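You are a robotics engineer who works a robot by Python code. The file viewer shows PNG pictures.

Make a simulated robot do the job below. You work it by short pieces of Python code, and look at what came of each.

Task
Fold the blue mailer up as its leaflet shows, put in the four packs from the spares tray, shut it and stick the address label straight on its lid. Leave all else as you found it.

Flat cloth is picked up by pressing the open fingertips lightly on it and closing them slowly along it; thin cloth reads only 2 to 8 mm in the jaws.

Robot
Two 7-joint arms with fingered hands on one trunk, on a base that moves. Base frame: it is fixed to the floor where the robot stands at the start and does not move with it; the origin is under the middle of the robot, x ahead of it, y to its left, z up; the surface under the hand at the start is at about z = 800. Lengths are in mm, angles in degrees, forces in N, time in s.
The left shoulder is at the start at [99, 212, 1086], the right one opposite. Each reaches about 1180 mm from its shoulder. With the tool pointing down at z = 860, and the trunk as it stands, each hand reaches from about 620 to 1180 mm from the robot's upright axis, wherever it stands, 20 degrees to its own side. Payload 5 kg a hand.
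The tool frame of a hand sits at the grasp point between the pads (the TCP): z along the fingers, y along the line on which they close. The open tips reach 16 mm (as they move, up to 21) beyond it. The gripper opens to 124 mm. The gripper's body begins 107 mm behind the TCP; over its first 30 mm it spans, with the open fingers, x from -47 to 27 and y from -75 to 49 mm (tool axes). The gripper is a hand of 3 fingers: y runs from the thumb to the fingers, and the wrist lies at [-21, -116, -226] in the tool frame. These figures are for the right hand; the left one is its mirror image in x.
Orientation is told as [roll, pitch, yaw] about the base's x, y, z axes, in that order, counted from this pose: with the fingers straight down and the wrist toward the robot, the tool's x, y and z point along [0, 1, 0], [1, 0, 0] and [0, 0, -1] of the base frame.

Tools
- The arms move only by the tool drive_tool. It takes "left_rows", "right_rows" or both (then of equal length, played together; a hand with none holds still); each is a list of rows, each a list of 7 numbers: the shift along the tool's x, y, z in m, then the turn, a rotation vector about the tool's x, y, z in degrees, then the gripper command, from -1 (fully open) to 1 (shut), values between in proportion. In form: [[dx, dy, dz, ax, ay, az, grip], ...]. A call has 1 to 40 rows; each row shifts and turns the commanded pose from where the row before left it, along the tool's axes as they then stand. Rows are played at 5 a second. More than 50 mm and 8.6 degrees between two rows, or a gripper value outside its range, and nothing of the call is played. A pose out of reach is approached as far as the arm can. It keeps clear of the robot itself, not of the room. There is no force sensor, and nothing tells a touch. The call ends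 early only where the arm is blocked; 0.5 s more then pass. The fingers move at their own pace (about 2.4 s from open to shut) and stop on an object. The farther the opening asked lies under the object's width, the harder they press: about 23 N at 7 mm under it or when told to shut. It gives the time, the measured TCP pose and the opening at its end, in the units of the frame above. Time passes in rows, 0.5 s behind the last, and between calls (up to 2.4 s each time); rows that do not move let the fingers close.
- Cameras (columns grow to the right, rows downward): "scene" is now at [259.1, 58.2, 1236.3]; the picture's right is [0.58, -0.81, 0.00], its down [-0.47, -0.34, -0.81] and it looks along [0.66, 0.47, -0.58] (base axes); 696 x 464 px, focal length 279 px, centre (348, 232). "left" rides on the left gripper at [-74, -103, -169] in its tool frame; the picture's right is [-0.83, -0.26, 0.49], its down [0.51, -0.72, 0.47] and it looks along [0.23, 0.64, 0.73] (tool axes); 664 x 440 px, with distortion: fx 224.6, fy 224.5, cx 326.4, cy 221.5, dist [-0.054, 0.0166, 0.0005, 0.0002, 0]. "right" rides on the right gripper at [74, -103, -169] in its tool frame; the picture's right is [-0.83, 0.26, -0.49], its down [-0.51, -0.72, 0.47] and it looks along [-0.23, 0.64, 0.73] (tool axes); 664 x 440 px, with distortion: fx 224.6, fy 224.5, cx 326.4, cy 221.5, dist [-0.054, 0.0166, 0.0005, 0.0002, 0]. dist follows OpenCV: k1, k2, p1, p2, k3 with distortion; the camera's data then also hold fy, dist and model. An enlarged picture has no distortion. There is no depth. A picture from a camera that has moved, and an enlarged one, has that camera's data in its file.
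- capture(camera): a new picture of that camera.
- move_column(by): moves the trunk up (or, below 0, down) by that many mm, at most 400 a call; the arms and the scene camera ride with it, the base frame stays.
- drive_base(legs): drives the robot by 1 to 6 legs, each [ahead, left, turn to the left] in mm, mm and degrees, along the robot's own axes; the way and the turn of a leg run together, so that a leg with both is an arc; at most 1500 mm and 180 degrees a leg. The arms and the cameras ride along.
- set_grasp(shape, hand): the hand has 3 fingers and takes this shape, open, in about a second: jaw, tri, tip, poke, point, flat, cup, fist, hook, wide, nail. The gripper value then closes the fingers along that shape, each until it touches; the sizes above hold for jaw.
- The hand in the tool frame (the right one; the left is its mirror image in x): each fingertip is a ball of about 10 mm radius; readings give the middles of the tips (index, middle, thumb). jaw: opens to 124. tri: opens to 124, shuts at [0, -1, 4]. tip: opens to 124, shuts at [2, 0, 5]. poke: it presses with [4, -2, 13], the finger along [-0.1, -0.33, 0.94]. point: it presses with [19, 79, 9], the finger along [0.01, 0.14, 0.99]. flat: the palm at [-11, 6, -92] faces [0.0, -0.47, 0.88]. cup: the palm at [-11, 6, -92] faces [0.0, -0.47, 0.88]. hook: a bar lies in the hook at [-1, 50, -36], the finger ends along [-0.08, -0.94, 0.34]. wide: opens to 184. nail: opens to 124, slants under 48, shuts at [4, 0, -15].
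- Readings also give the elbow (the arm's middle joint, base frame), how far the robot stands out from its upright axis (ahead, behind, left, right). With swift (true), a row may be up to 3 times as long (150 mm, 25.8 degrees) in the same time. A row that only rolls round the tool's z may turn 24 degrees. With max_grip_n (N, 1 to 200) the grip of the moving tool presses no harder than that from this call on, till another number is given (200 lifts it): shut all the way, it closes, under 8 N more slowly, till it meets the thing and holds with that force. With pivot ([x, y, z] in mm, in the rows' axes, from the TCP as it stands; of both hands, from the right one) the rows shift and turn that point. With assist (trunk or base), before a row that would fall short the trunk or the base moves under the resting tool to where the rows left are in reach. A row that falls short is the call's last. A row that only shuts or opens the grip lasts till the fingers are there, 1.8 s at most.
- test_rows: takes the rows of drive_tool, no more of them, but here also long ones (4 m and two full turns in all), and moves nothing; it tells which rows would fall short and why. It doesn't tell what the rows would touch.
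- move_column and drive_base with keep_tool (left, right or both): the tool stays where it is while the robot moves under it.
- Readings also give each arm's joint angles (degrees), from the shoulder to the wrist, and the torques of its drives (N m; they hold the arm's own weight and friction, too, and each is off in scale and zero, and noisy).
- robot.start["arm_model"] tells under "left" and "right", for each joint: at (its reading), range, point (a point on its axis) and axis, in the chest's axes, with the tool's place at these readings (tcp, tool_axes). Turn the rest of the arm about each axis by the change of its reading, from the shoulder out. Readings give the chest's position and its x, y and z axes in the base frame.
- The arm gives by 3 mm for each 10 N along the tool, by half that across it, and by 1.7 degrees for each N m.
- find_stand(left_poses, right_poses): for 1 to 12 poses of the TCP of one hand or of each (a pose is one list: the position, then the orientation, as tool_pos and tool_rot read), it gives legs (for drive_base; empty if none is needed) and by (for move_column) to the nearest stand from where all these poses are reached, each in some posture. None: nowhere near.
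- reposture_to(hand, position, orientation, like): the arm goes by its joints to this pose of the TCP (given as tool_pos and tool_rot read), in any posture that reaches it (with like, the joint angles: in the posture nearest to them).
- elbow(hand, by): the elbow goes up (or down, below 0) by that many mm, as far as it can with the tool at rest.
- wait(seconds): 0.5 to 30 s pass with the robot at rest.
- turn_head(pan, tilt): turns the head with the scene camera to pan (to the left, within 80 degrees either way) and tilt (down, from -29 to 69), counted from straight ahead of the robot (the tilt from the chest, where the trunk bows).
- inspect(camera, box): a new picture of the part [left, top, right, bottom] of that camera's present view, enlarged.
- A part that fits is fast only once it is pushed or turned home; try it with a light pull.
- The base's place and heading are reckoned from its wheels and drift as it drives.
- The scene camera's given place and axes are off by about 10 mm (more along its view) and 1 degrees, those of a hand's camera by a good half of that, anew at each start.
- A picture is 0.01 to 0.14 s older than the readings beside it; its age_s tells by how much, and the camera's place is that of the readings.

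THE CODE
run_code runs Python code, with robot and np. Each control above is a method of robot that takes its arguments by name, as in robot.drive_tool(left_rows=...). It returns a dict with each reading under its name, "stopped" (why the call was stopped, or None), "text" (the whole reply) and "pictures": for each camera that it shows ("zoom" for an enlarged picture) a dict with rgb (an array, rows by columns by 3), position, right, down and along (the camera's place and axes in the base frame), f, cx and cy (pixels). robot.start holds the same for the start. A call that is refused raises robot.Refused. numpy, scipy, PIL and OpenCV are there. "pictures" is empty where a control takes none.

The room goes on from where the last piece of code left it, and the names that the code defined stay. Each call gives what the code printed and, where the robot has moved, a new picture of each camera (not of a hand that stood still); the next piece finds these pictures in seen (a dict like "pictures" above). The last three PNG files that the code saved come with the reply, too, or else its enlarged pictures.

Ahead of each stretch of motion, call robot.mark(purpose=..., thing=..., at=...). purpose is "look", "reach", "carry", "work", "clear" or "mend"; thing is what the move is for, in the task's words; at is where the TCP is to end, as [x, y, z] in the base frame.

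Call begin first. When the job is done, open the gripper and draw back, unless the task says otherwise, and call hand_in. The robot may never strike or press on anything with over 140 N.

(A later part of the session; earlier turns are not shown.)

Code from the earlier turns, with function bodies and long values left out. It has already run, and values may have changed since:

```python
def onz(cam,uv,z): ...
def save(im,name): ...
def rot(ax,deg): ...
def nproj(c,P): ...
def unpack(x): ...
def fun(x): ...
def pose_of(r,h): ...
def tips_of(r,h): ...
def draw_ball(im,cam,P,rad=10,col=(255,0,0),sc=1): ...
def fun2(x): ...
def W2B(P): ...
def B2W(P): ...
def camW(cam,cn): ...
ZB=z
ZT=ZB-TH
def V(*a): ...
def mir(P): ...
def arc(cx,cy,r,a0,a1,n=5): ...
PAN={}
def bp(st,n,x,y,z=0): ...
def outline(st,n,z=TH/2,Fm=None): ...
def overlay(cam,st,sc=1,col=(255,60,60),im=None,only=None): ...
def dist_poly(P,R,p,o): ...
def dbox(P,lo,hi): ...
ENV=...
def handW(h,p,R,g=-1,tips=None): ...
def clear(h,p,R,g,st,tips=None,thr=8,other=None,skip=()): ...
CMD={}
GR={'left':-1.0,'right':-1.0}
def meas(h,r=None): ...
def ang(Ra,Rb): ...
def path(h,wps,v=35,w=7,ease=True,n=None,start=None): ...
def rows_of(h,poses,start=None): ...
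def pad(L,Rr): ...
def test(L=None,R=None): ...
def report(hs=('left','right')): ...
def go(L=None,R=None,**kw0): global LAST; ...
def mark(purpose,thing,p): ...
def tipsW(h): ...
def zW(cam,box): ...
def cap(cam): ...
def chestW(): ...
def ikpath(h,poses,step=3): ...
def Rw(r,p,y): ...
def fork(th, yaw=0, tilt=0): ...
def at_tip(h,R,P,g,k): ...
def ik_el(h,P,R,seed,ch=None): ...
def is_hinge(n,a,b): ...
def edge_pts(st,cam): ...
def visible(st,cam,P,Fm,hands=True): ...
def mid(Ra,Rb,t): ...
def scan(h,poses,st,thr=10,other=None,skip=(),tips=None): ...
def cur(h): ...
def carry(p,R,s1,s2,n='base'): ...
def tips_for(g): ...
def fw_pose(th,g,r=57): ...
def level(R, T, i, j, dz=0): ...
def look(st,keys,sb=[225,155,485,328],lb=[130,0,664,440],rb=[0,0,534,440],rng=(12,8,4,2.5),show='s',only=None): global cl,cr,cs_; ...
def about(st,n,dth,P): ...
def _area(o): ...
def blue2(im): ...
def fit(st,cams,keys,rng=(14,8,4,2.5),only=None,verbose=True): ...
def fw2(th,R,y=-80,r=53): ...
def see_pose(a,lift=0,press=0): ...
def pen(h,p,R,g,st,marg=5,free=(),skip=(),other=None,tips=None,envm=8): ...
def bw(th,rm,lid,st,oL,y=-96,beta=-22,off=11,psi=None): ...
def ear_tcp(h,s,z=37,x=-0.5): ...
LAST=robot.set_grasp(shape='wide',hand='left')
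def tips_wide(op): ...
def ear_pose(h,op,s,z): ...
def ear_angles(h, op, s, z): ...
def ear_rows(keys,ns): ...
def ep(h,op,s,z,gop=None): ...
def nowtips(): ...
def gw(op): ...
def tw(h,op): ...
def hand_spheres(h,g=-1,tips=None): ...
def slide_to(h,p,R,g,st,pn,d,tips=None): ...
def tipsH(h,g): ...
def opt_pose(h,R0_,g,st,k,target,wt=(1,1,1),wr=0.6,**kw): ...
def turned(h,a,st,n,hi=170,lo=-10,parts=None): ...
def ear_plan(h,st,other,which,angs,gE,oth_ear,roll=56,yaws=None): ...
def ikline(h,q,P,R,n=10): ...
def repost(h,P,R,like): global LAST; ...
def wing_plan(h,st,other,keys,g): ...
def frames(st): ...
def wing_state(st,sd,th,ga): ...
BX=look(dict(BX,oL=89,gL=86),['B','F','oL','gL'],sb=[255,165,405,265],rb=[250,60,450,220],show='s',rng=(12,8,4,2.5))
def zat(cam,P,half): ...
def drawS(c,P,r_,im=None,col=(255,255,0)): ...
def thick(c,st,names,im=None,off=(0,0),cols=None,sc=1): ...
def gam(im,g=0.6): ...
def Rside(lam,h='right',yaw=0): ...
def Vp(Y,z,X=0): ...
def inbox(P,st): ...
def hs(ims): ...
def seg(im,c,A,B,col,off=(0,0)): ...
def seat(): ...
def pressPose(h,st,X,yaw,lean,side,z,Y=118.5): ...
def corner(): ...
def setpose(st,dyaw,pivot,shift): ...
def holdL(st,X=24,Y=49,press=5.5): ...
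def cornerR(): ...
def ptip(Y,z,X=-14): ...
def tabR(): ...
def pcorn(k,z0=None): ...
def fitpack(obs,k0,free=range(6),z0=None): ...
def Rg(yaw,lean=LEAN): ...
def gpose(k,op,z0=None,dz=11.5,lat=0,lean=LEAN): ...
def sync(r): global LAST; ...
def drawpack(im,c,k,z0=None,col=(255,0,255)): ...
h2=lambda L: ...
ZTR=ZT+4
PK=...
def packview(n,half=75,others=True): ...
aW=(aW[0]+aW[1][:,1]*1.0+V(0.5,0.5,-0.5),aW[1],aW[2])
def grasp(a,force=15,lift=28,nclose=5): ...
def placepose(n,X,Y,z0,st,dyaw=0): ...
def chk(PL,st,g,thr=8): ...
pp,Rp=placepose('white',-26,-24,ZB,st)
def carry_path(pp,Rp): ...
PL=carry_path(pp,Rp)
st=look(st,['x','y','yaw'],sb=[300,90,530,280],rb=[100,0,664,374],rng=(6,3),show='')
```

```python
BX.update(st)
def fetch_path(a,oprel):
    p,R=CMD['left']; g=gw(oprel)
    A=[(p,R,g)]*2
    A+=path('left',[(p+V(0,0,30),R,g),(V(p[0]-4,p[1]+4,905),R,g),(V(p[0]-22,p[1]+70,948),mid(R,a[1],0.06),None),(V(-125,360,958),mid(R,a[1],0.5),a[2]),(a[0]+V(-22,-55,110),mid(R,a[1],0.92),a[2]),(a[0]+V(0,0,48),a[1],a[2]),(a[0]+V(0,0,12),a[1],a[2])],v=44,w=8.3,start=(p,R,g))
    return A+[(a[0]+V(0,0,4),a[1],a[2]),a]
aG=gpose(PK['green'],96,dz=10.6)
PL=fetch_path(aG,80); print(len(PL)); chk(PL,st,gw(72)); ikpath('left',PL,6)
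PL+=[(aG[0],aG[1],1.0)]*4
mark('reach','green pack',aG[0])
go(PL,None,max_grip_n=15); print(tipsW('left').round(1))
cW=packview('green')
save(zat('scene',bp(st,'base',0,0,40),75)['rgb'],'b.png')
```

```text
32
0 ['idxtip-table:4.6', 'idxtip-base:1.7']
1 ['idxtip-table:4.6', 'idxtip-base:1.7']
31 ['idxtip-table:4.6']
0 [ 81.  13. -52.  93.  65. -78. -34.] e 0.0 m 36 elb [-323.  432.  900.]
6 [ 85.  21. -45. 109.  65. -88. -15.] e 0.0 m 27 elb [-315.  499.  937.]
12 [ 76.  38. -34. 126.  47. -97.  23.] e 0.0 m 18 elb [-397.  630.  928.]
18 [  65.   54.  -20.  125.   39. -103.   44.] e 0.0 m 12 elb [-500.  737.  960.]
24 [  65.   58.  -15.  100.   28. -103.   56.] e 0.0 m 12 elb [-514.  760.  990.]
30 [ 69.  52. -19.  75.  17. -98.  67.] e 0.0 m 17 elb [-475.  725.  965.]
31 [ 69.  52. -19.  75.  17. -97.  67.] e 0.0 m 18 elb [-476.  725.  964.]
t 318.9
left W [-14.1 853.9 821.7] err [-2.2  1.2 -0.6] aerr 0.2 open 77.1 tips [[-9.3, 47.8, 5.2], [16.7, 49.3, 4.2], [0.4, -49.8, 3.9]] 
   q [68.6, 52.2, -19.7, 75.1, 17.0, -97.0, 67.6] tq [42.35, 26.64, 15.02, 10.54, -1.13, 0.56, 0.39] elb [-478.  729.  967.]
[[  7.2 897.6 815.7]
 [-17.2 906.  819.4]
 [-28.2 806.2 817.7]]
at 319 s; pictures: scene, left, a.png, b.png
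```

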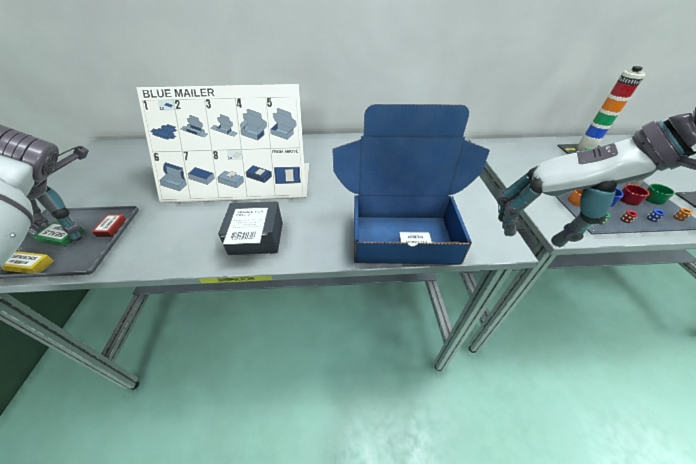

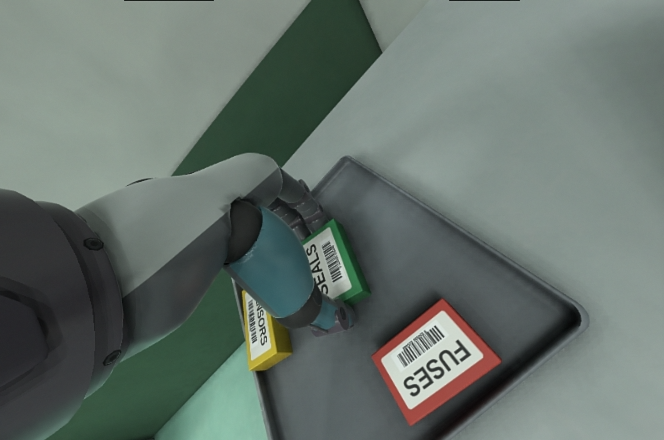

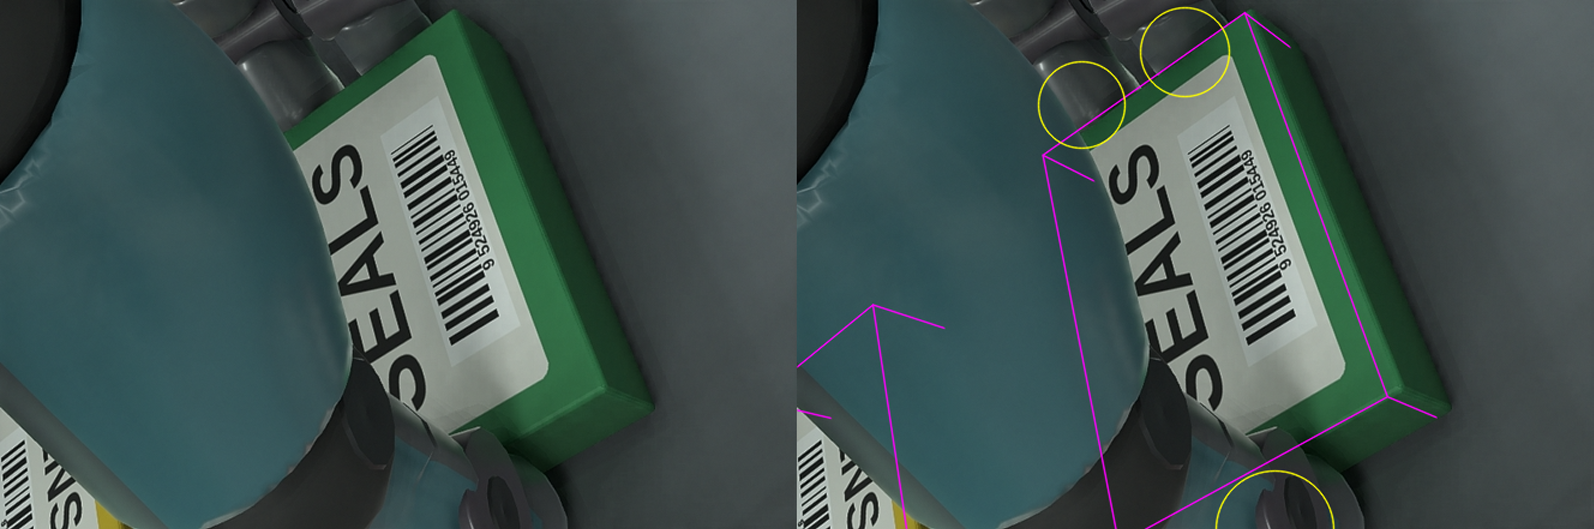

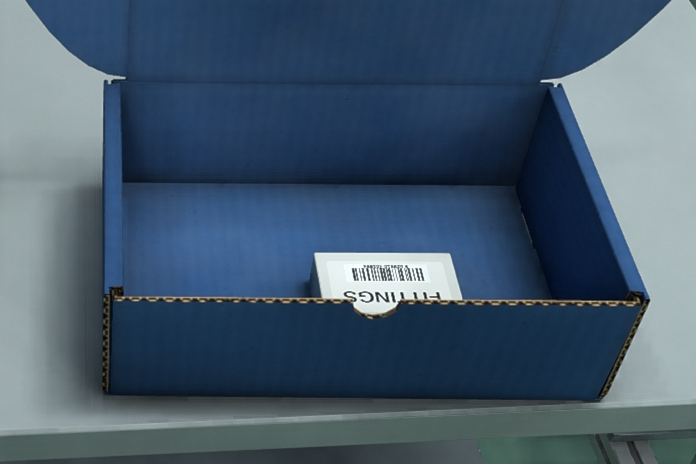

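```python
zb=zat('scene',bp(st,'base',0,0,40),75); st=fit(st,[zW('scene',[300,90,530,280])],['x','y','yaw'],rng=(6,3)); BX.update(st)
print('white back corners',inbox([onz(zb,u,ZB+20.2) for u in ((315,252),(451,252))],st).round(1))
cf=cap('left'); k,e=fitpack([(cf,[(441.5,298.5),(500.5,362.5),(410.5,425.5),(371.5,356.5)],[])],PK['red'],free=[0,1,2]); print('red',k.round(1),e)
pp,Rp=placepose('green',32,36,ZB,st); print(pp,inbox(pp+np.array(LAST['left_fingertips'])@Rp.T,st).round())
PL=carry_path(pp,Rp); print(len(PL)); chk(PL,st,gw(90),thr=12); ikpath('left',PL,6)
```

```text
{'x': -60.9, 'y': -8.1, 'yaw': -3.7} n 276 med 0.61
white back corners [[  1.1  11.7  21.6]
 [  2.2 -60.3  21.6]]
red [ 11.8 742.9  -2.9  63.   40.9  19. ] 0.644154693552489
[-28.82  25.9  821.19] [[ 21. -12.  11.]
 [ 47. -13.  15.]
 [ 31.  86.  14.]]
31
29 ['idxtip-table:8.5', 'idxtip-base:5.6']
30 ['idxtip-table:3.5', 'idxtip-base:0.6']
0 [ 70.  53. -20.  76.  17. -98.  67.] e 0.0 m 17 elb [-474.  728.  974.]
6 [ 62.  61. -14. 106.  35. -97.  49.] e 0.0 m 18 elb [-536.  774. 1001.]
12 [ 65.  55. -21. 126.  44. -97.  37.] e 0.0 m 18 elb [-502.  741.  969.]
18 [ 76.  39. -34. 121.  56. -90.   9.] e 0.0 m 23 elb [-397.  638.  938.]
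24 [ 88.  19. -43.  93.  73. -87. -35.] e 0.0 m 28 elb [-298.  483.  959.]
30 [ 83.  15. -48.  85.  69. -80. -44.] e 0.0 m 35 elb [-317.  447.  915.]
at 319 s; pictures: 856_zoom.png, 857_zoom.png
```

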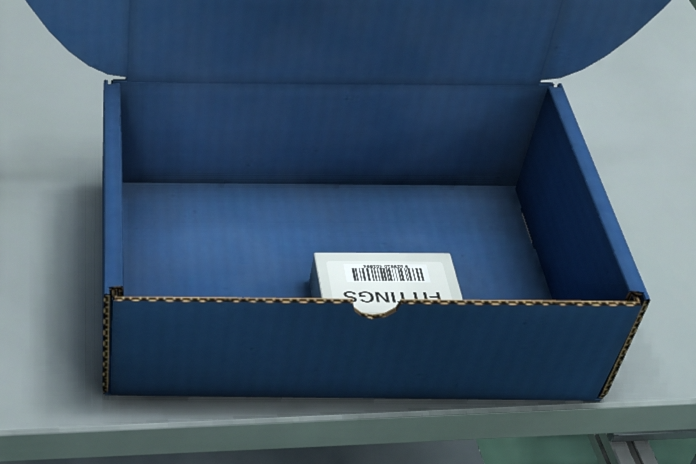

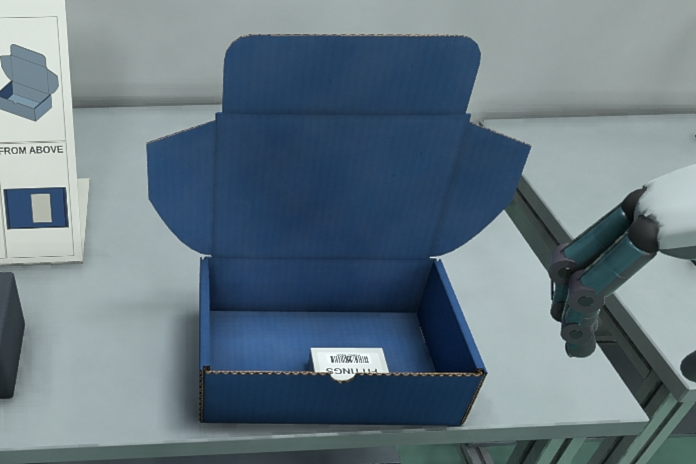

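```python
PK['red'][:3]=(10,742.7,-2.3)
pp,Rp=placepose('green',37,36,ZB+0.6,st)
PL=carry_path(pp,Rp); chk(PL,st,gw(90),thr=10)
mark('carry','green pack',pp)
go(PL,None)
save(zat('scene',bp(st,'base',0,0,40),75)['rgb'],'a.png'); print(inbox(tipsW('left'),st).round(1))
save(zat('left',bp(st,'base',20,20,15),110)['rgb'],'b.png')
```

```text
29 ['idxtip-table:9.1', 'idxtip-base:6.2']
30 ['idxtip-table:4.1', 'idxtip-base:1.2']
t 325.6
left W [-24.4  25.4 821.2] err [-0.5 -0.1 -0.6] aerr 0.3 open 0.0 tips [[-8.2, 6.9, 5.3], [14.8, 12.0, 4.9], [0.1, -9.7, 3.3]] 
   q [83.3, 14.8, -48.4, 83.8, 68.9, -79.2, -44.0] tq [53.37, -0.77, 14.68, 11.24, 0.75, 0.88, 0.37] elb [-315.  446.  921.]
[[26.7 28.9 11.3]
 [49.6 23.9 14.2]
 [34.7 45.5 14.2]]
at 326 s; pictures: scene, left, a.png, b.png
```

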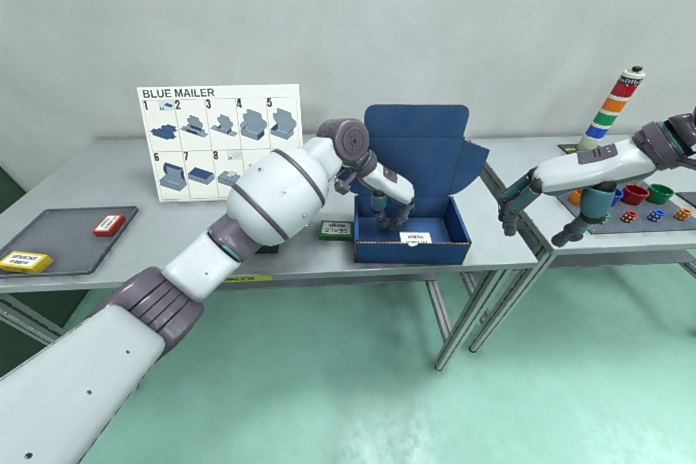

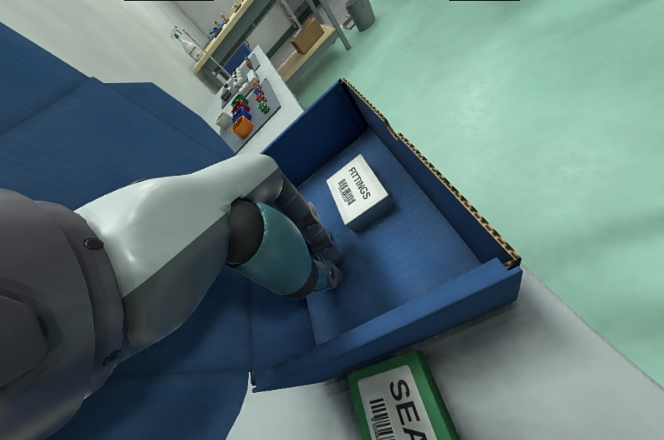

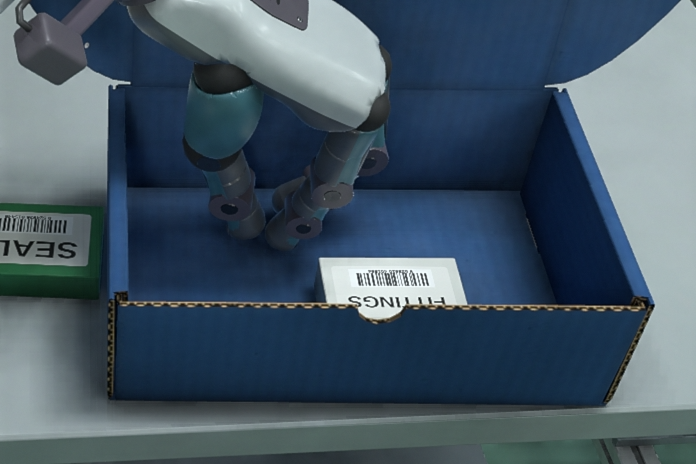

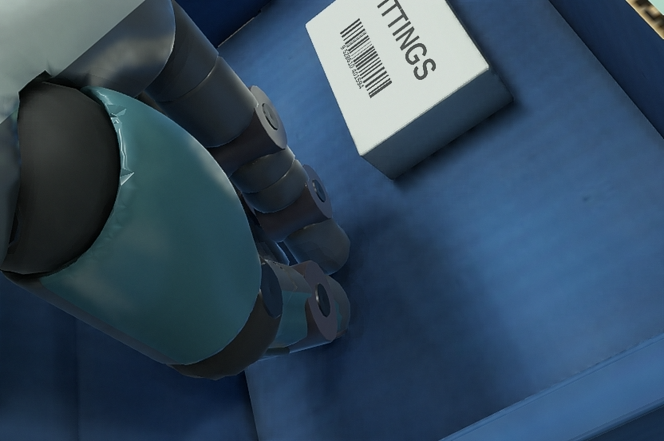

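```python
st=look(st,['x','y','yaw'],sb=[300,90,530,280],rb=[100,0,664,374],rng=(6,3),show=''); BX.update(st)
zg=zW('scene',[305,210,365,250]); zl_=zW('left',[330,335,490,440])
save(zg['rgb'],'a.png'); save(zl_['rgb'],'b.png')
```

```text
{'x': -60.9, 'y': -8.7, 'yaw': -3.5} n 582 med 0.87
at 326 s; pictures: a.png, b.png
```

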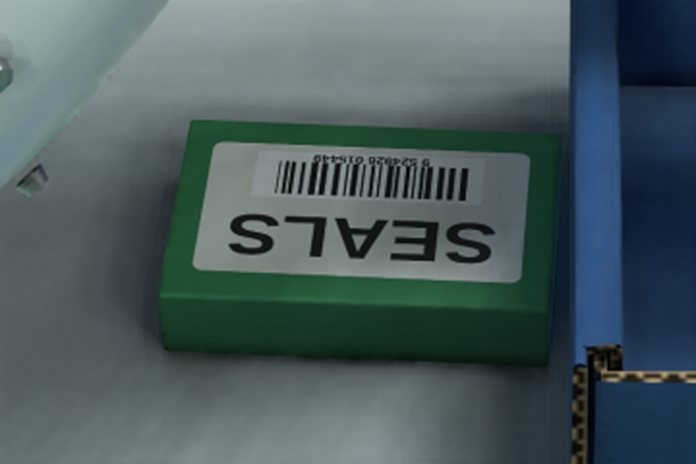

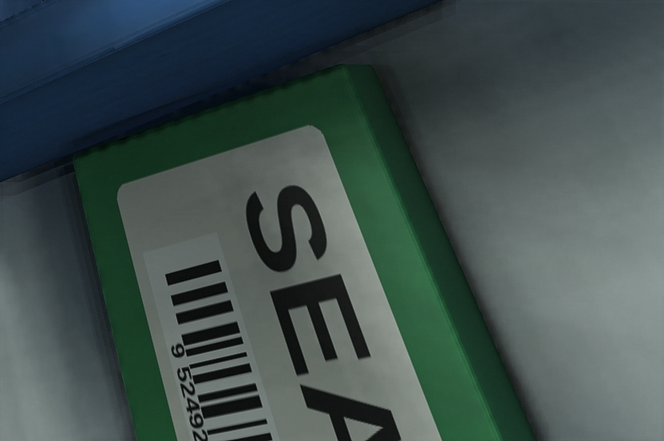

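```python
k0=np.array([-60,160,85,82.3,55,16.7])
ks,es=fitpack([(zg,[(190,120),(560,135),(550,312),(159,296)],[(164,350),(549,365)])],k0,free=[0,1,2],z0=ZT)
kl,el=fitpack([(zl_,[(72,155),(343,65)],[(373,66)])],ks,free=[0,1,2],z0=ZT)
print(ks.round(1),es,kl.round(1),el)
kG=ks.copy(); kG[:2]=(ks[:2]+kl[:2])/2; kG[2]-=90   # yaw = closing direction (across the width)
aG=gpose(kG,55+16,z0=ZT,dz=9.9,lat=3,lean=3); print(inbox(aG[0]+tipsH('left',aG[2])@aG[1].T,st).round(1))
p,R=CMD['left']
PL=path('left',[(p+V(-6,0,40),R,gw(20)),(p+V(-22,12,88),mid(R,aG[1],0.15),gw(40)),(V(aG[0][0]-30,aG[0][1]-30,925),mid(R,aG[1],0.8),aG[2]),(aG[0]+V(-12,10,66),aG[1],aG[2]),(aG[0]+V(0,0,30),aG[1],aG[2]),(aG[0]+V(0,0,10),aG[1],aG[2])],v=30,w=7.5,start=(p,R,gw(5)))
PL+=[(aG[0]+V(0,0,3),aG[1],aG[2]),aG]; print(len(PL)); chk(PL,st,gw(0),thr=12); ikpath('left',PL,5)
```

```text
[-68.6 163.1  84.1  82.3  55.   16.7] 12.460709598359623 [-92.2 134.  127.   82.3  55.   16.7] 18.582435974306662
[[ 16.1 146.2   8.4]
 [ 17.1 171.1   8.8]
 [-74.5 158.9   9.9]]
20
16 ['idx-oL:10.1', 'idx-sL:10.1']
17 ['idxtip-table:9.9', 'idx-oL:9.6', 'idx-sL:9.6']
18 ['idxtip-table:2.9', 'idx-oL:9.2', 'idx-sL:9.5']
19 ['idxtip-table:-0.1', 'idx-eBL:11.8', 'idx-oL:9.1', 'idx-sL:10.1']
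0 [ 84.  15. -48.  84.  70. -80. -44.] e 0.0 m 35 elb [-311.  446.  923.]
5 [ 83.  19. -45. 102.  57. -84. -10.] e 0.0 m 31 elb [-319.  481.  924.]
10 [ 77.  21. -43. 118.  35. -97.  26.] e 0.0 m 18 elb [-350.  501.  893.]
15 [  72.   22.  -44.  116.   19. -103.   45.] e 0.0 m 12 elb [-381.  508.  862.]
19 [ 69.  23. -46. 114.  16. -98.  45.] e 0.0 m 17 elb [-399.  511.  847.]
at 326 s; pictures: none, as the robot has not moved
```

```python
Pc=np.array([onz(zg,u,ZT+16.7) for u in [(190,120),(560,135),(550,312),(159,296)]]); print(Pc.round(1), [onz(zg,u,ZT).round(1) for u in [(164,350),(549,365)]])
print([onz(zl_,u,ZT+16.7).round(1) for u in [(72,155),(343,65)]], onz(zl_,(373,66),ZT).round(1))
print(inbox(Pc,st).round(1))
im=zg['rgb'].copy(); drawpack(im,zg,ks,z0=ZT); save(thick(zg,st,['oL','F'],im=im),'a.png')
```

```text
[[  1.4 198.  819. ]
 [ -7.7 115.2 819. ]
 [-62.7 120.6 819. ]
 [-53.9 203.4 819. ]] [array([-53.9, 203.6, 802.3]), array([-62.4, 120.6, 802.3])]
[array([ -7.6, 113.3, 819. ]), array([-62.5, 119.5, 819. ])] [-62.8 119.6 802.3]
[[ 49.6 210.1  15.2]
 [ 45.6 126.9  15.2]
 [ -9.7 128.9  15.2]
 [ -6.  212.1  15.2]]
at 326 s; pictures: a.png
```

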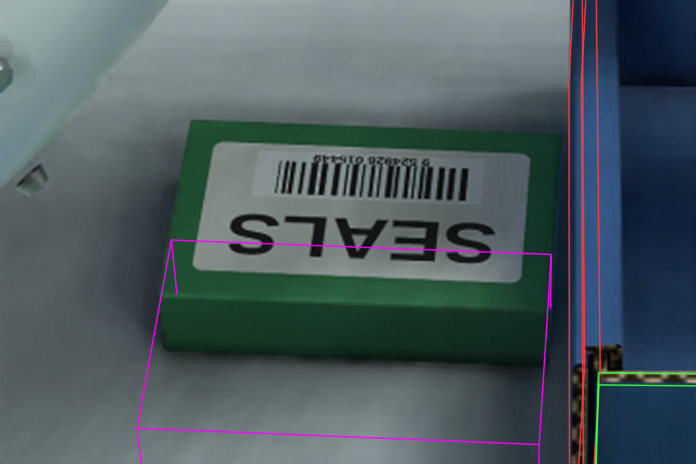

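```python
kG=np.array([-30.7,158.7,-6.2,55,83,16.7])
aG=gpose(kG,55+12,z0=ZT,dz=9.7,lat=7,lean=2); print(inbox(aG[0]+tipsH('left',aG[2])@aG[1].T,st).round(1), clear('left',*aG,st,thr=25))
p,R=CMD['left']
PL=path('left',[(p+V(-6,0,40),R,gw(20)),(p+V(-26,14,88),mid(R,aG[1],0.15),gw(40)),(V(aG[0][0]-48,aG[0][1]-12,920),mid(R,aG[1],0.8),aG[2]),(aG[0]+V(-22,12,58),aG[1],aG[2]),(aG[0]+V(-2,2,26),aG[1],aG[2]),(aG[0]+V(0,0,10),aG[1],aG[2])],v=30,w=7.5,start=(p,R,gw(5)))
PL+=[(aG[0]+V(0,0,3),aG[1],aG[2]),aG]; print(len(PL)); chk(PL,st,gw(0),thr=12); ikpath('left',PL,5)
```

```text
[[ 63.2 163.1   8.4]
 [ 64.4 188.1   8.2]
 [-23.3 176.2   9.7]] ['midtip-table:-0.3', 'idx-flL:12.6']
20
16 ['mid-flL:11.9']
17 ['midtip-table:9.7']
18 ['midtip-table:2.7']
19 ['midtip-table:-0.3']
0 [ 84.  15. -48.  84.  70. -80. -44.] e 0.0 m 35 elb [-311.  446.  924.]
5 [ 83.  20. -44. 102.  58. -84. -11.] e 0.0 m 31 elb [-321.  486.  924.]
10 [ 77.  24. -41. 115.  38. -94.  22.] e 0.0 m 21 elb [-355.  524.  898.]
15 [ 73.  23. -42. 111.  21. -98.  42.] e 0.0 m 17 elb [-376.  515.  870.]
19 [ 71.  22. -43. 107.  19. -93.  42.] e 0.0 m 22 elb [-387.  511.  858.]
at 326 s; pictures: none, as the robot has not moved
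```

```python
PL+=[(aG[0],aG[1],1.0)]*6
mark('mend','green pack',aG[0])
go(PL,None,max_grip_n=200); print(tipsW('left').round(1))
PK['green']=kG; pG0=CMD['left']
PL=path('left',[(aG[0]+V(-5,5,26),aG[1],1.0)],n=3,ease=False)
go(PL,None); print(tipsW('left').round(1))
c=zat('left',tipsW('left').mean(0),85); im=c['rgb'].copy(); kk=kG.copy(); kk[:2]+=(-5,5); drawpack(im,c,kk,z0=ZT+26); save(hs([c['rgb'],im]),'a.png')
save(zat('scene',tipsW('left').mean(0),40)['rgb'],'b.png')
```

```text
t 331.7
left W [-29.4 164.4 817.1] err [0.7 0.6 0.2] aerr 0.2 open 49.5 tips [[-9.5, 33.9, 5.2], [16.1, 33.8, 4.7], [0.9, -35.0, 3.4]] 
   q [72.8, 23.6, -45.5, 107.3, 20.4, -92.7, 43.7] tq [46.13, 3.66, 15.11, 10.95, -0.68, 0.91, 0.3] elb [-382.  522.  867.]
[[  3.3 151.6 811.5]
 [  5.9 177.  812.9]
 [-64.1 169.1 813.8]]
t 332.8
left W [-35.4 169.4 842.4] err [-0.3  0.6 -0.5] aerr 0.2 open 49.1 tips [[-9.5, 33.9, 5.2], [16.1, 33.8, 4.7], [0.9, -35.0, 3.4]] 
   q [73.8, 23.9, -44.3, 109.3, 21.7, -95.4, 43.5] tq [47.24, 2.69, 15.24, 11.74, -0.53, 0.89, 0.31] elb [-373.  524.  870.]
[[ -2.7 156.6 836.8]
 [ -0.1 182.  838.2]
 [-70.1 174.1 839.1]]
at 333 s; pictures: scene, left, a.png, b.png
```

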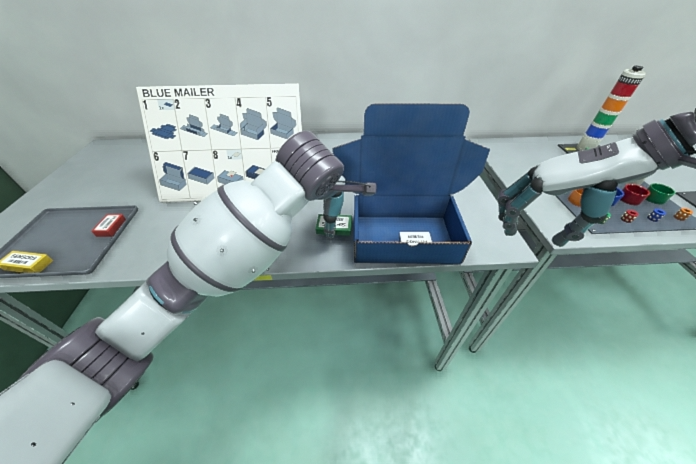

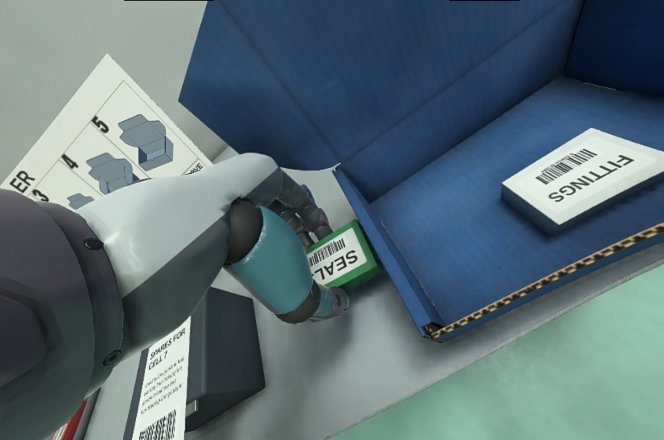

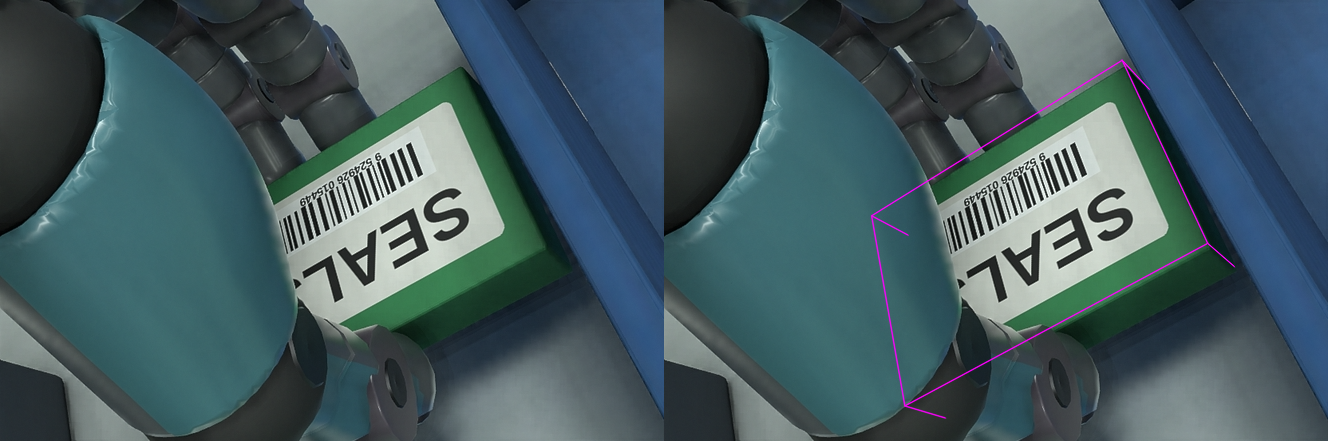

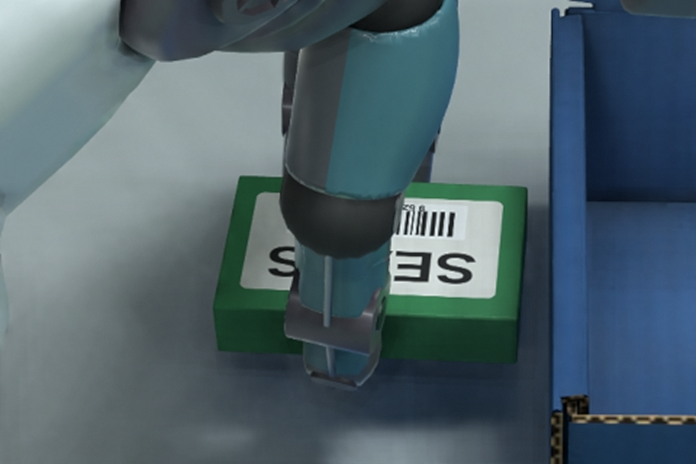

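```python
def placepose2(k,pose0,z00,X,Y,z0,st,dyaw=0):
    p,R=pose0; c=V(k[0],k[1],z00); Rz=rot('z',st['yaw']-90+dyaw-k[2])
    t=bp(st,'base',X,Y,0); t[2]=z0
    return t+Rz@(p-c),Rz@R
def packclear(k,pose0,z00,PL,st):
    t,b=pcorn(k,z00); P=np.vstack([np.linspace(b[i],b[(i+1)%4],8) for i in range(4)]+[t]); Q=(P-pose0[0])@pose0[1]; Fm=frames(st); out=[]
    for i,a in enumerate(PL):
        W_=a[0]+Q@a[1].T; d={n:dist_poly(W_,*Fm[n],PAN[n][3]).min() for n in PAN if n!='base'}; d.update({n:dbox(W_,*ENV[n]).min() for n in ('disp','label','leaf')}); n=min(d,key=d.get)
        if d[n]<14: out.append((i,n,round(d[n],1)))
    print('pack',out)
pp,Rp=placepose2(kG,pG0,ZT,16,56,ZB+0.3,st); print(inbox(pp+np.array(LAST['left_fingertips'])@Rp.T,st).round(),clear('left',pp,Rp,gw(64),st,thr=20))
p,R=CMD['left']
PL=path('left',[(p+V(-26,10,36),R,1.0),(p+V(-48,0,68),mid(R,Rp,0.2),1.0),(V(pp[0]-22,pp[1]+40,918),mid(R,Rp,0.8),1.0),(V(pp[0]-3,pp[1],897),Rp,1.0),(pp+V(0,0,13),Rp,1.0)],v=28,w=7)
PL+=[(pp+V(0,0,5),Rp,1.0),(pp,Rp,1.0)]; print(len(PL)); chk(PL,st,gw(52),thr=10); packclear(kG,pG0,ZT,PL,st)
```

```text
[[12. 22. 11.]
 [37. 22. 12.]
 [22. 91. 13.]] ['midtip-table:2.9', 'midtip-base:-0.0', 'thbtip-eBL:8.8', 'flange-flL:12.4', 'thbtip-oL:12.4', 'thb-sL:6.9', 'thbtip-iL:5.9']
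21
19 ['midtip-table:7.9', 'midtip-base:5.0', 'thb-sL:9.9', 'thb-iL:9.9']
20 ['midtip-table:2.9', 'midtip-base:-0.0', 'thb-sL:9.8', 'thb-iL:9.8']
pack [(0, 'oL', np.float64(10.1)), (2, 'oL', np.float64(13.6)), (3, 'oL', np.float64(13.4))]
at 333 s; pictures: none, as the robot has not moved
```

```python
pp,Rp=placepose2(kG,pG0,ZT,18,54,ZB+0.3,st)
PL=path('left',[(p+V(-26,14,38),R,1.0),(p+V(-48,4,72),mid(R,Rp,0.2),1.0),(V(pp[0]-22,pp[1]+40,920),mid(R,Rp,0.8),1.0),(V(pp[0]-3,pp[1],897),Rp,1.0),(pp+V(0,0,13),Rp,1.0)],v=28,w=7)
PL+=[(pp+V(0,0,5),Rp,1.0),(pp,Rp,1.0)]
mark('carry','green pack',pp)
go(PL,None)
save(zat('scene',bp(st,'base',0,0,40),75)['rgb'],'a.png'); print(inbox(tipsW('left'),st).round(1))
```

```text
t 337.4
left W [-35.2  42.9 819.9] err [-0.7 -0.9 -0.2] aerr 0.3 open 48.8 tips [[-9.5, 33.9, 5.2], [16.1, 33.8, 4.7], [0.9, -35.0, 3.4]] 
   q [83.0, 15.8, -47.3, 83.9, 71.7, -82.0, -43.1] tq [53.94, 0.81, 14.65, 11.25, 0.73, 0.68, 0.34] elb [-315.  457.  916.]
[[13.3 19.2 10.5]
 [38.8 19.3 12. ]
 [23.4 88.1 12.9]]
at 337 s; pictures: scene, left, a.png
```

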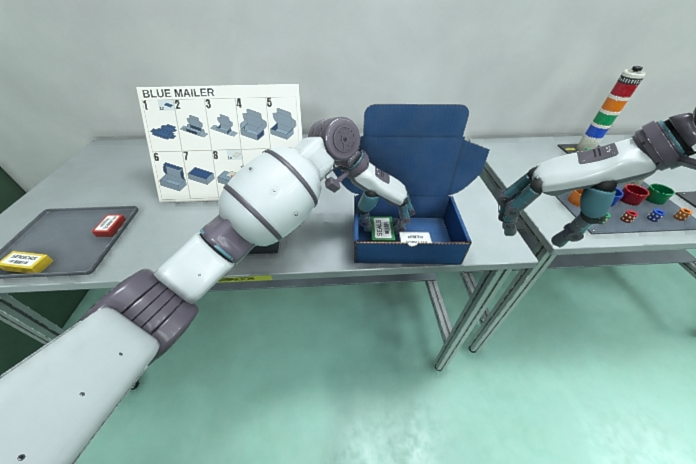

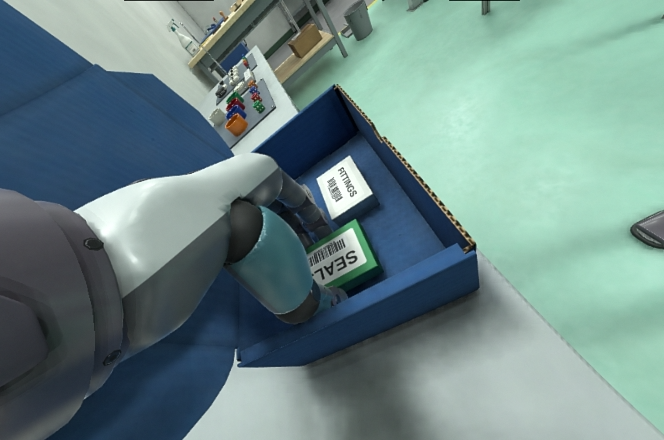

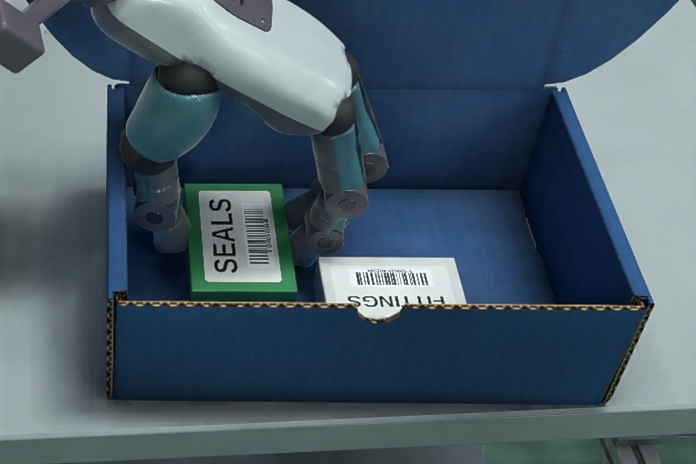

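```python
kR=PK['red'].copy()
aR=gpose(kR,63+14,dz=9.6,lean=5); print((aR[0]+tipsH('left',aR[2])@aR[1].T).round(1))
def fetch_path(a,oprel,dy=0):
    p,R=CMD['left']; g=gw(oprel); p=p+V(0,dy,0)
    A=[(p,R,g)]*2
    A+=path('left',[(p+V(-1,0,30),R,g),(V(p[0]-10,p[1]+2,905),R,g),(V(p[0]-50,p[1]+70,948),mid(R,a[1],0.08),None),(V(-125,360,958),mid(R,a[1],0.5),a[2]),(a[0]+V(-30,-55,110),mid(R,a[1],0.92),a[2]),(a[0]+V(0,0,48),a[1],a[2]),(a[0]+V(0,0,12),a[1],a[2])],v=44,w=8.3,start=(p,R,g))
    return A+[(a[0]+V(0,0,4),a[1],a[2]),a]
PL=fetch_path(aR,60,-1.5); print(len(PL)); chk(PL,st,gw(60)); ikpath('left',PL,6)
PL+=[(aR[0],aR[1],1.0)]*6
PL+=path('left',[(aR[0]+V(0,0,26),aR[1],1.0)],n=3,ease=False,start=PL[-1])
mark('reach','red pack',aR[0])
go(PL,None); print(tipsW('left').round(1))
c=zat('left',tipsW('left').mean(0),85); im=c['rgb'].copy(); drawpack(im,c,kR,z0=ZTR+26); save(hs([c['rgb'],im]),'a.png')
zb=zat('scene',bp(st,'base',0,0,40),75); save(zb['rgb'],'b.png')
```

```text
[[ 58.  730.1 815.9]
 [ 59.  755.  817.1]
 [-38.5 742.8 817.6]]
27
0 ['midtip-table:2.9', 'midtip-base:-0.0']
1 ['midtip-table:2.9', 'midtip-base:-0.0']
25 ['idxtip-table:7.6']
26 ['idxtip-table:3.6']
0 [ 83.  16. -47.  84.  72. -82. -43.] e 0.0 m 33 elb [-316.  454.  916.]
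6 [ 85.  24. -41. 102.  75. -90. -26.] e 0.0 m 25 elb [-319.  524.  946.]
12 [ 69.  50. -24. 121.  68. -86.  -1.] e 0.0 m 23 elb [-467.  714.  957.]
18 [ 59.  63. -11. 107.  64. -78.   3.] e 0.0 m 37 elb [-550.  781. 1002.]
24 [ 58.  59. -13.  86.  54. -67.   3.] e 0.0 m 48 elb [-540.  762.  972.]
26 [ 57.  58. -13.  86.  53. -66.   3.] e 0.0 m 49 elb [-541.  760.  968.]
t 346.1
left W [  7.3 741.6 846.7] err [-2.7  1.  -0.4] aerr 0.2 open 56.5 tips [[-8.6, 38.1, 4.7], [16.3, 39.4, 5.6], [0.5, -40.0, 3.8]] 
   q [58.8, 59.9, -14.3, 87.1, 54.5, -67.2, 3.7] tq [37.16, 30.61, 18.82, 8.59, 0.07, 1.09, 0.33] elb [-541.  771.  982.]
[[ 45.  732.  841.4]
 [ 47.3 756.8 842.7]
 [-32.7 744.  842.8]]
at 346 s; pictures: scene, left, a.png, b.png
```

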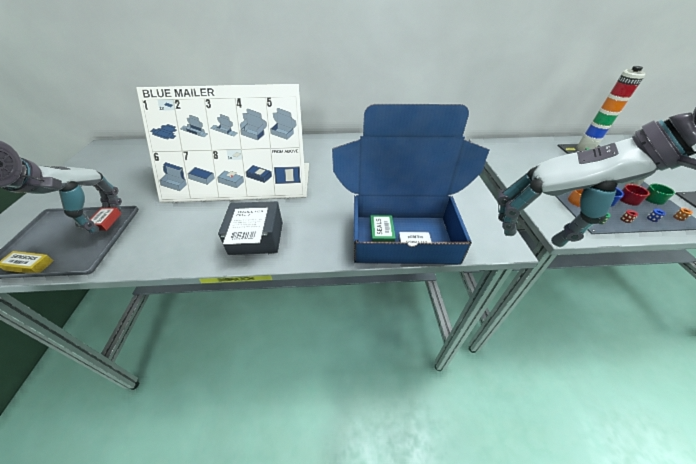

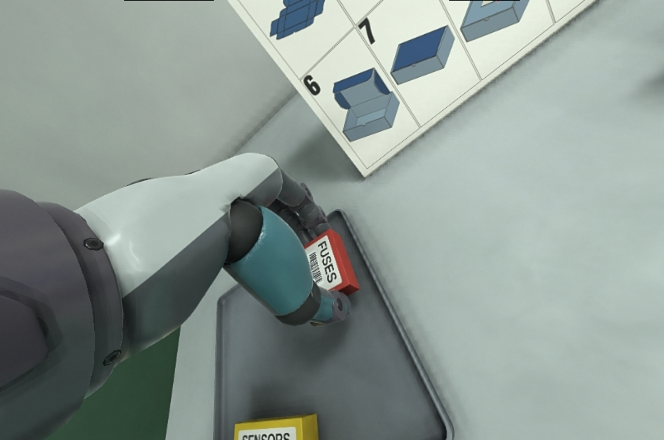

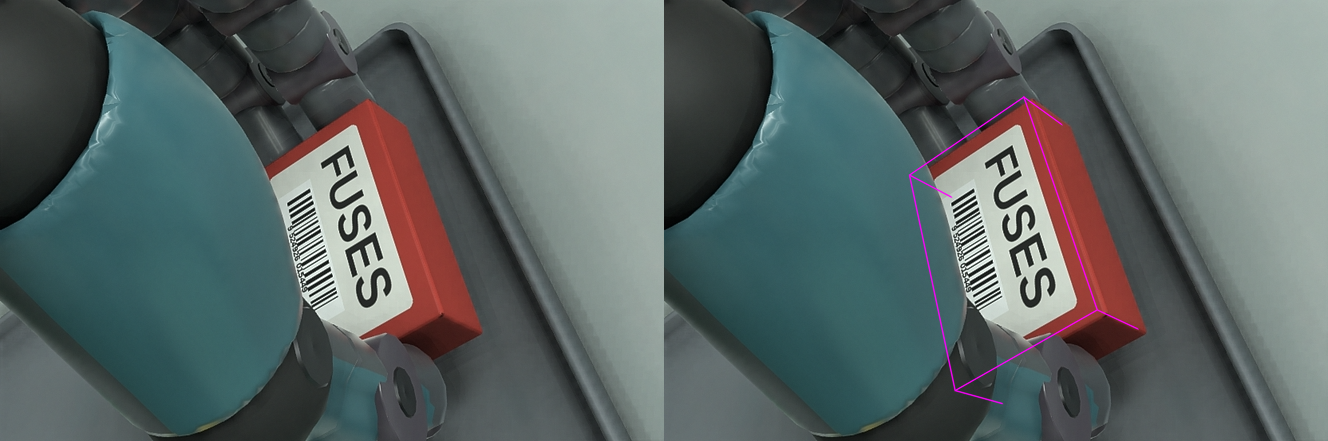

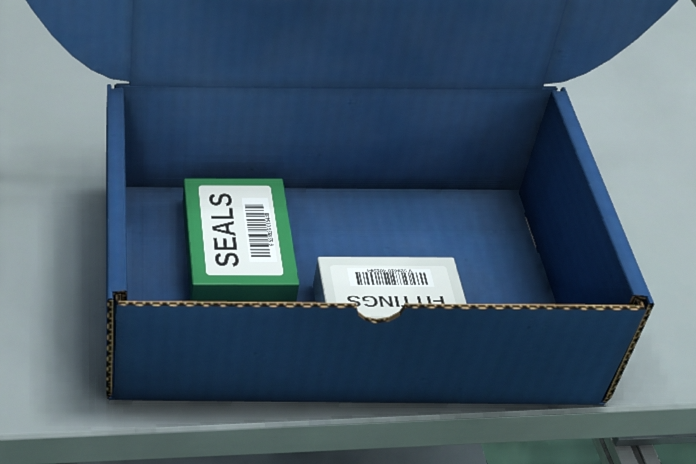

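```python
import inspect as _i
pp,Rp=placepose2(kR,(aR[0],aR[1]),ZTR,32,-33,ZB+0.3,st)
print(pp,Rp.round(2))
PL=carry_path(pp,Rp); print(len(PL))
chk(PL,st,gw(60),thr=10); packclear(kR,(aR[0],aR[1]),ZTR,PL,st)
print(clear('left',pp,Rp,gw(74),st,thr=25))
test(L=PL)
c=cap('left'); save(c['rgb'],'a.png')
c=zW('scene',[300,90,530,280]); save(overlay(c,st),'b.png')
```

```text
[-33.08 -43.46 820.34] [[ 0.99 -0.06  0.09]
 [-0.06 -1.   -0.01]
 [ 0.09  0.   -1.  ]]
28
23 ['wrist-tuck:8.8']
24 ['wrist-tuck:5.3']
25 ['wrist-lid:9.7', 'wrist-tuck:4.1', 'mid-eBR:8.5', 'mid-sR:6.2', 'mid-iR:6.2']
26 ['idxtip-table:7.8', 'idxtip-base:4.9', 'wrist-lid:6.4', 'wrist-tuck:3.6', 'mid-eBR:6.9', 'mid-sR:5.5', 'mid-iR:5.4']
27 ['idxtip-table:2.8', 'idxtip-base:-0.1', 'wrist-lid:4.8', 'wrist-tuck:3.2', 'mid-eBR:7.0', 'mid-sR:6.9', 'mid-iR:5.5']
pack []
['idxtip-table:2.8', 'idxtip-base:-0.1', 'midtip-B:21.8', 'wrist-lid:4.8', 'wrist-tuck:3.2', 'wrist-flL:13.4', 'mid-eBR:3.6', 'mid-oR:8.6', 'mid-sR:3.2', 'mid-iR:2.1']
every row is in reach
left fingertips at the last pose, as now bent (base frame): [[690.0, 73.0, 814.0], [715.0, 76.0, 816.0], [686.0, 151.0, 816.0]]
at 346 s; pictures: scene, a.png, b.png
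```

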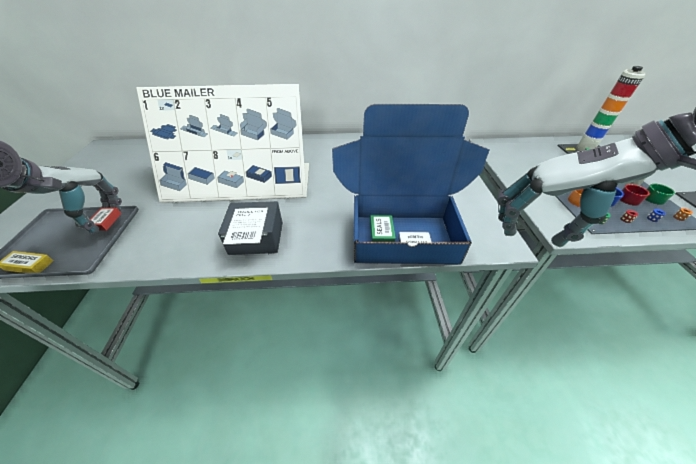

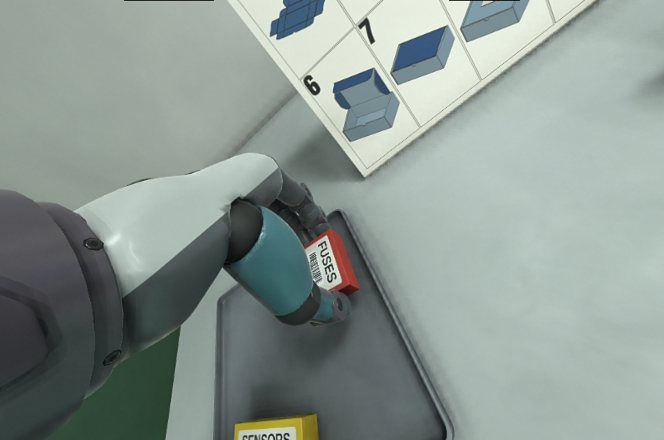

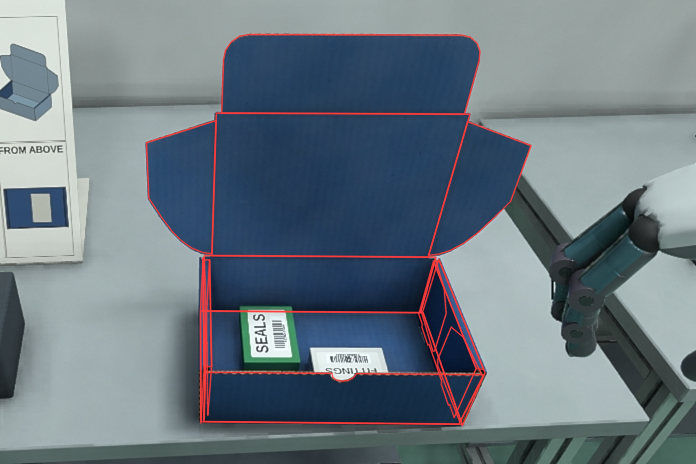

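```python
for X,Y,dy in [(29,-28,4),(30,-27,6),(29,-26,4)]:
    pp,Rp=placepose2(kR,(aR[0],aR[1]),ZTR,X,Y,ZB+0.3,st,dyaw=dy)
    print(X,Y,dy,clear('left',pp,Rp,gw(72),st,thr=14)); print(inbox(tipsH('left',gw(72))@Rp.T+pp,st).round(1))
c=zW('scene',[350,190,480,270]); im=c['rgb'].copy()
# grid on the floor + pack tops
for n,(X,Y,L_,W_,H_,yw) in {'g':(20,54,83,55,16.7,0),'w':(-23,-24,49.8,71,20.2,0)}.items():
    P=[bp(st,'base',X+a*L_/2,Y+b*W_/2,0) for a,b in ((1,1),(1,-1),(-1,-1),(-1,1))]
    for p in P: p[2]=ZB+H_
    for i in range(4): seg(im,c,P[i],P[(i+1)%4],(255,0,255))
save(im,'a.png')
```

```text
29 -28 4 ['idxtip-table:2.8', 'idxtip-base:-0.1', 'mid-eBR:10.0', 'mid-sR:9.2', 'mid-iR:8.4']
[[ 21.5 -74.6  11.3]
 [ 46.5 -72.9  12.5]
 [ 24.   17.8  13.1]]
30 -27 6 ['idxtip-table:2.8', 'idxtip-base:-0.1', 'mid-eBR:11.8', 'mid-sR:10.7', 'mid-iR:9.9']
[[ 24.2 -73.9  11.3]
 [ 49.  -71.3  12.5]
 [ 23.4  18.6  13.1]]
29 -26 4 ['idxtip-table:2.8', 'idxtip-base:-0.1', 'mid-eBR:12.0', 'mid-sR:11.1', 'mid-iR:10.4']
[[ 21.5 -72.6  11.3]
 [ 46.5 -70.9  12.5]
 [ 24.   19.8  13.1]]
at 346 s; pictures: a.png
```

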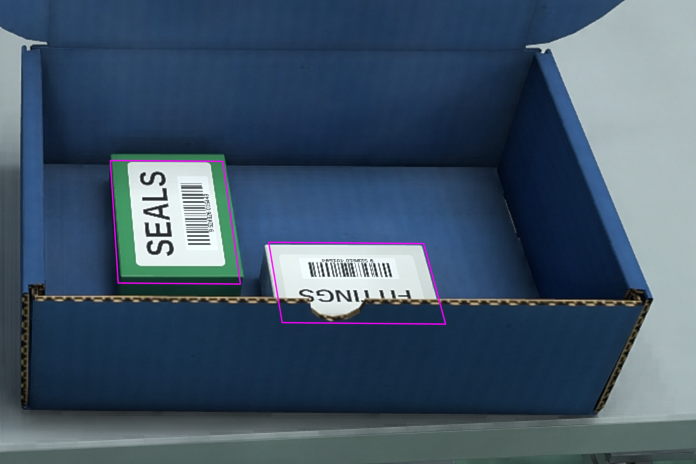

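```python
pp,Rp=placepose2(kR,(aR[0],aR[1]),ZTR,30,-31,ZB+0.3,st,dyaw=4)
p,R=CMD['left']
A=path('left',[(p+V(0,0,45),R,1.0),(p+V(-22,-60,112),mid(R,Rp,0.12),1.0),(V(-125,360,958),mid(R,Rp,0.55),1.0),(V(pp[0]-12,pp[1]+60,945),mid(R,Rp,0.97),1.0),(V(pp[0]-3,pp[1]+3,905),Rp,1.0),(pp+V(0,0,13),Rp,1.0)],v=36,w=7)
PL=A+[(pp+V(0,0,5),Rp,1.0),(pp,Rp,1.0)]
print(len(PL)); chk(PL,st,gw(60),thr=7); packclear(kR,(aR[0],aR[1]),ZTR,PL,st)
mark('carry','red pack (FUSES)',pp)
go(L=PL)
c=zW('scene',[340,170,490,270]); save(c['rgb'],'a.png')
```

```text
31
29 ['idxtip-base:4.9']
30 ['idxtip-table:2.8', 'idxtip-base:-0.1']
pack []
t 352.6
left W [-34.9 -40.2 820.3] err [ 0.1  1.3 -0. ] aerr 0.3 open 56.4 tips [[-8.6, 38.1, 4.7], [16.3, 39.4, 5.6], [0.5, -40.0, 3.8]] 
   q [84.1, 9.6, -51.0, 82.0, 64.2, -76.6, -36.0] tq [54.68, -2.47, 15.26, 12.0, 0.71, 0.96, 0.26] elb [-307.  402.  917.]
at 353 s; pictures: scene, left, a.png
```

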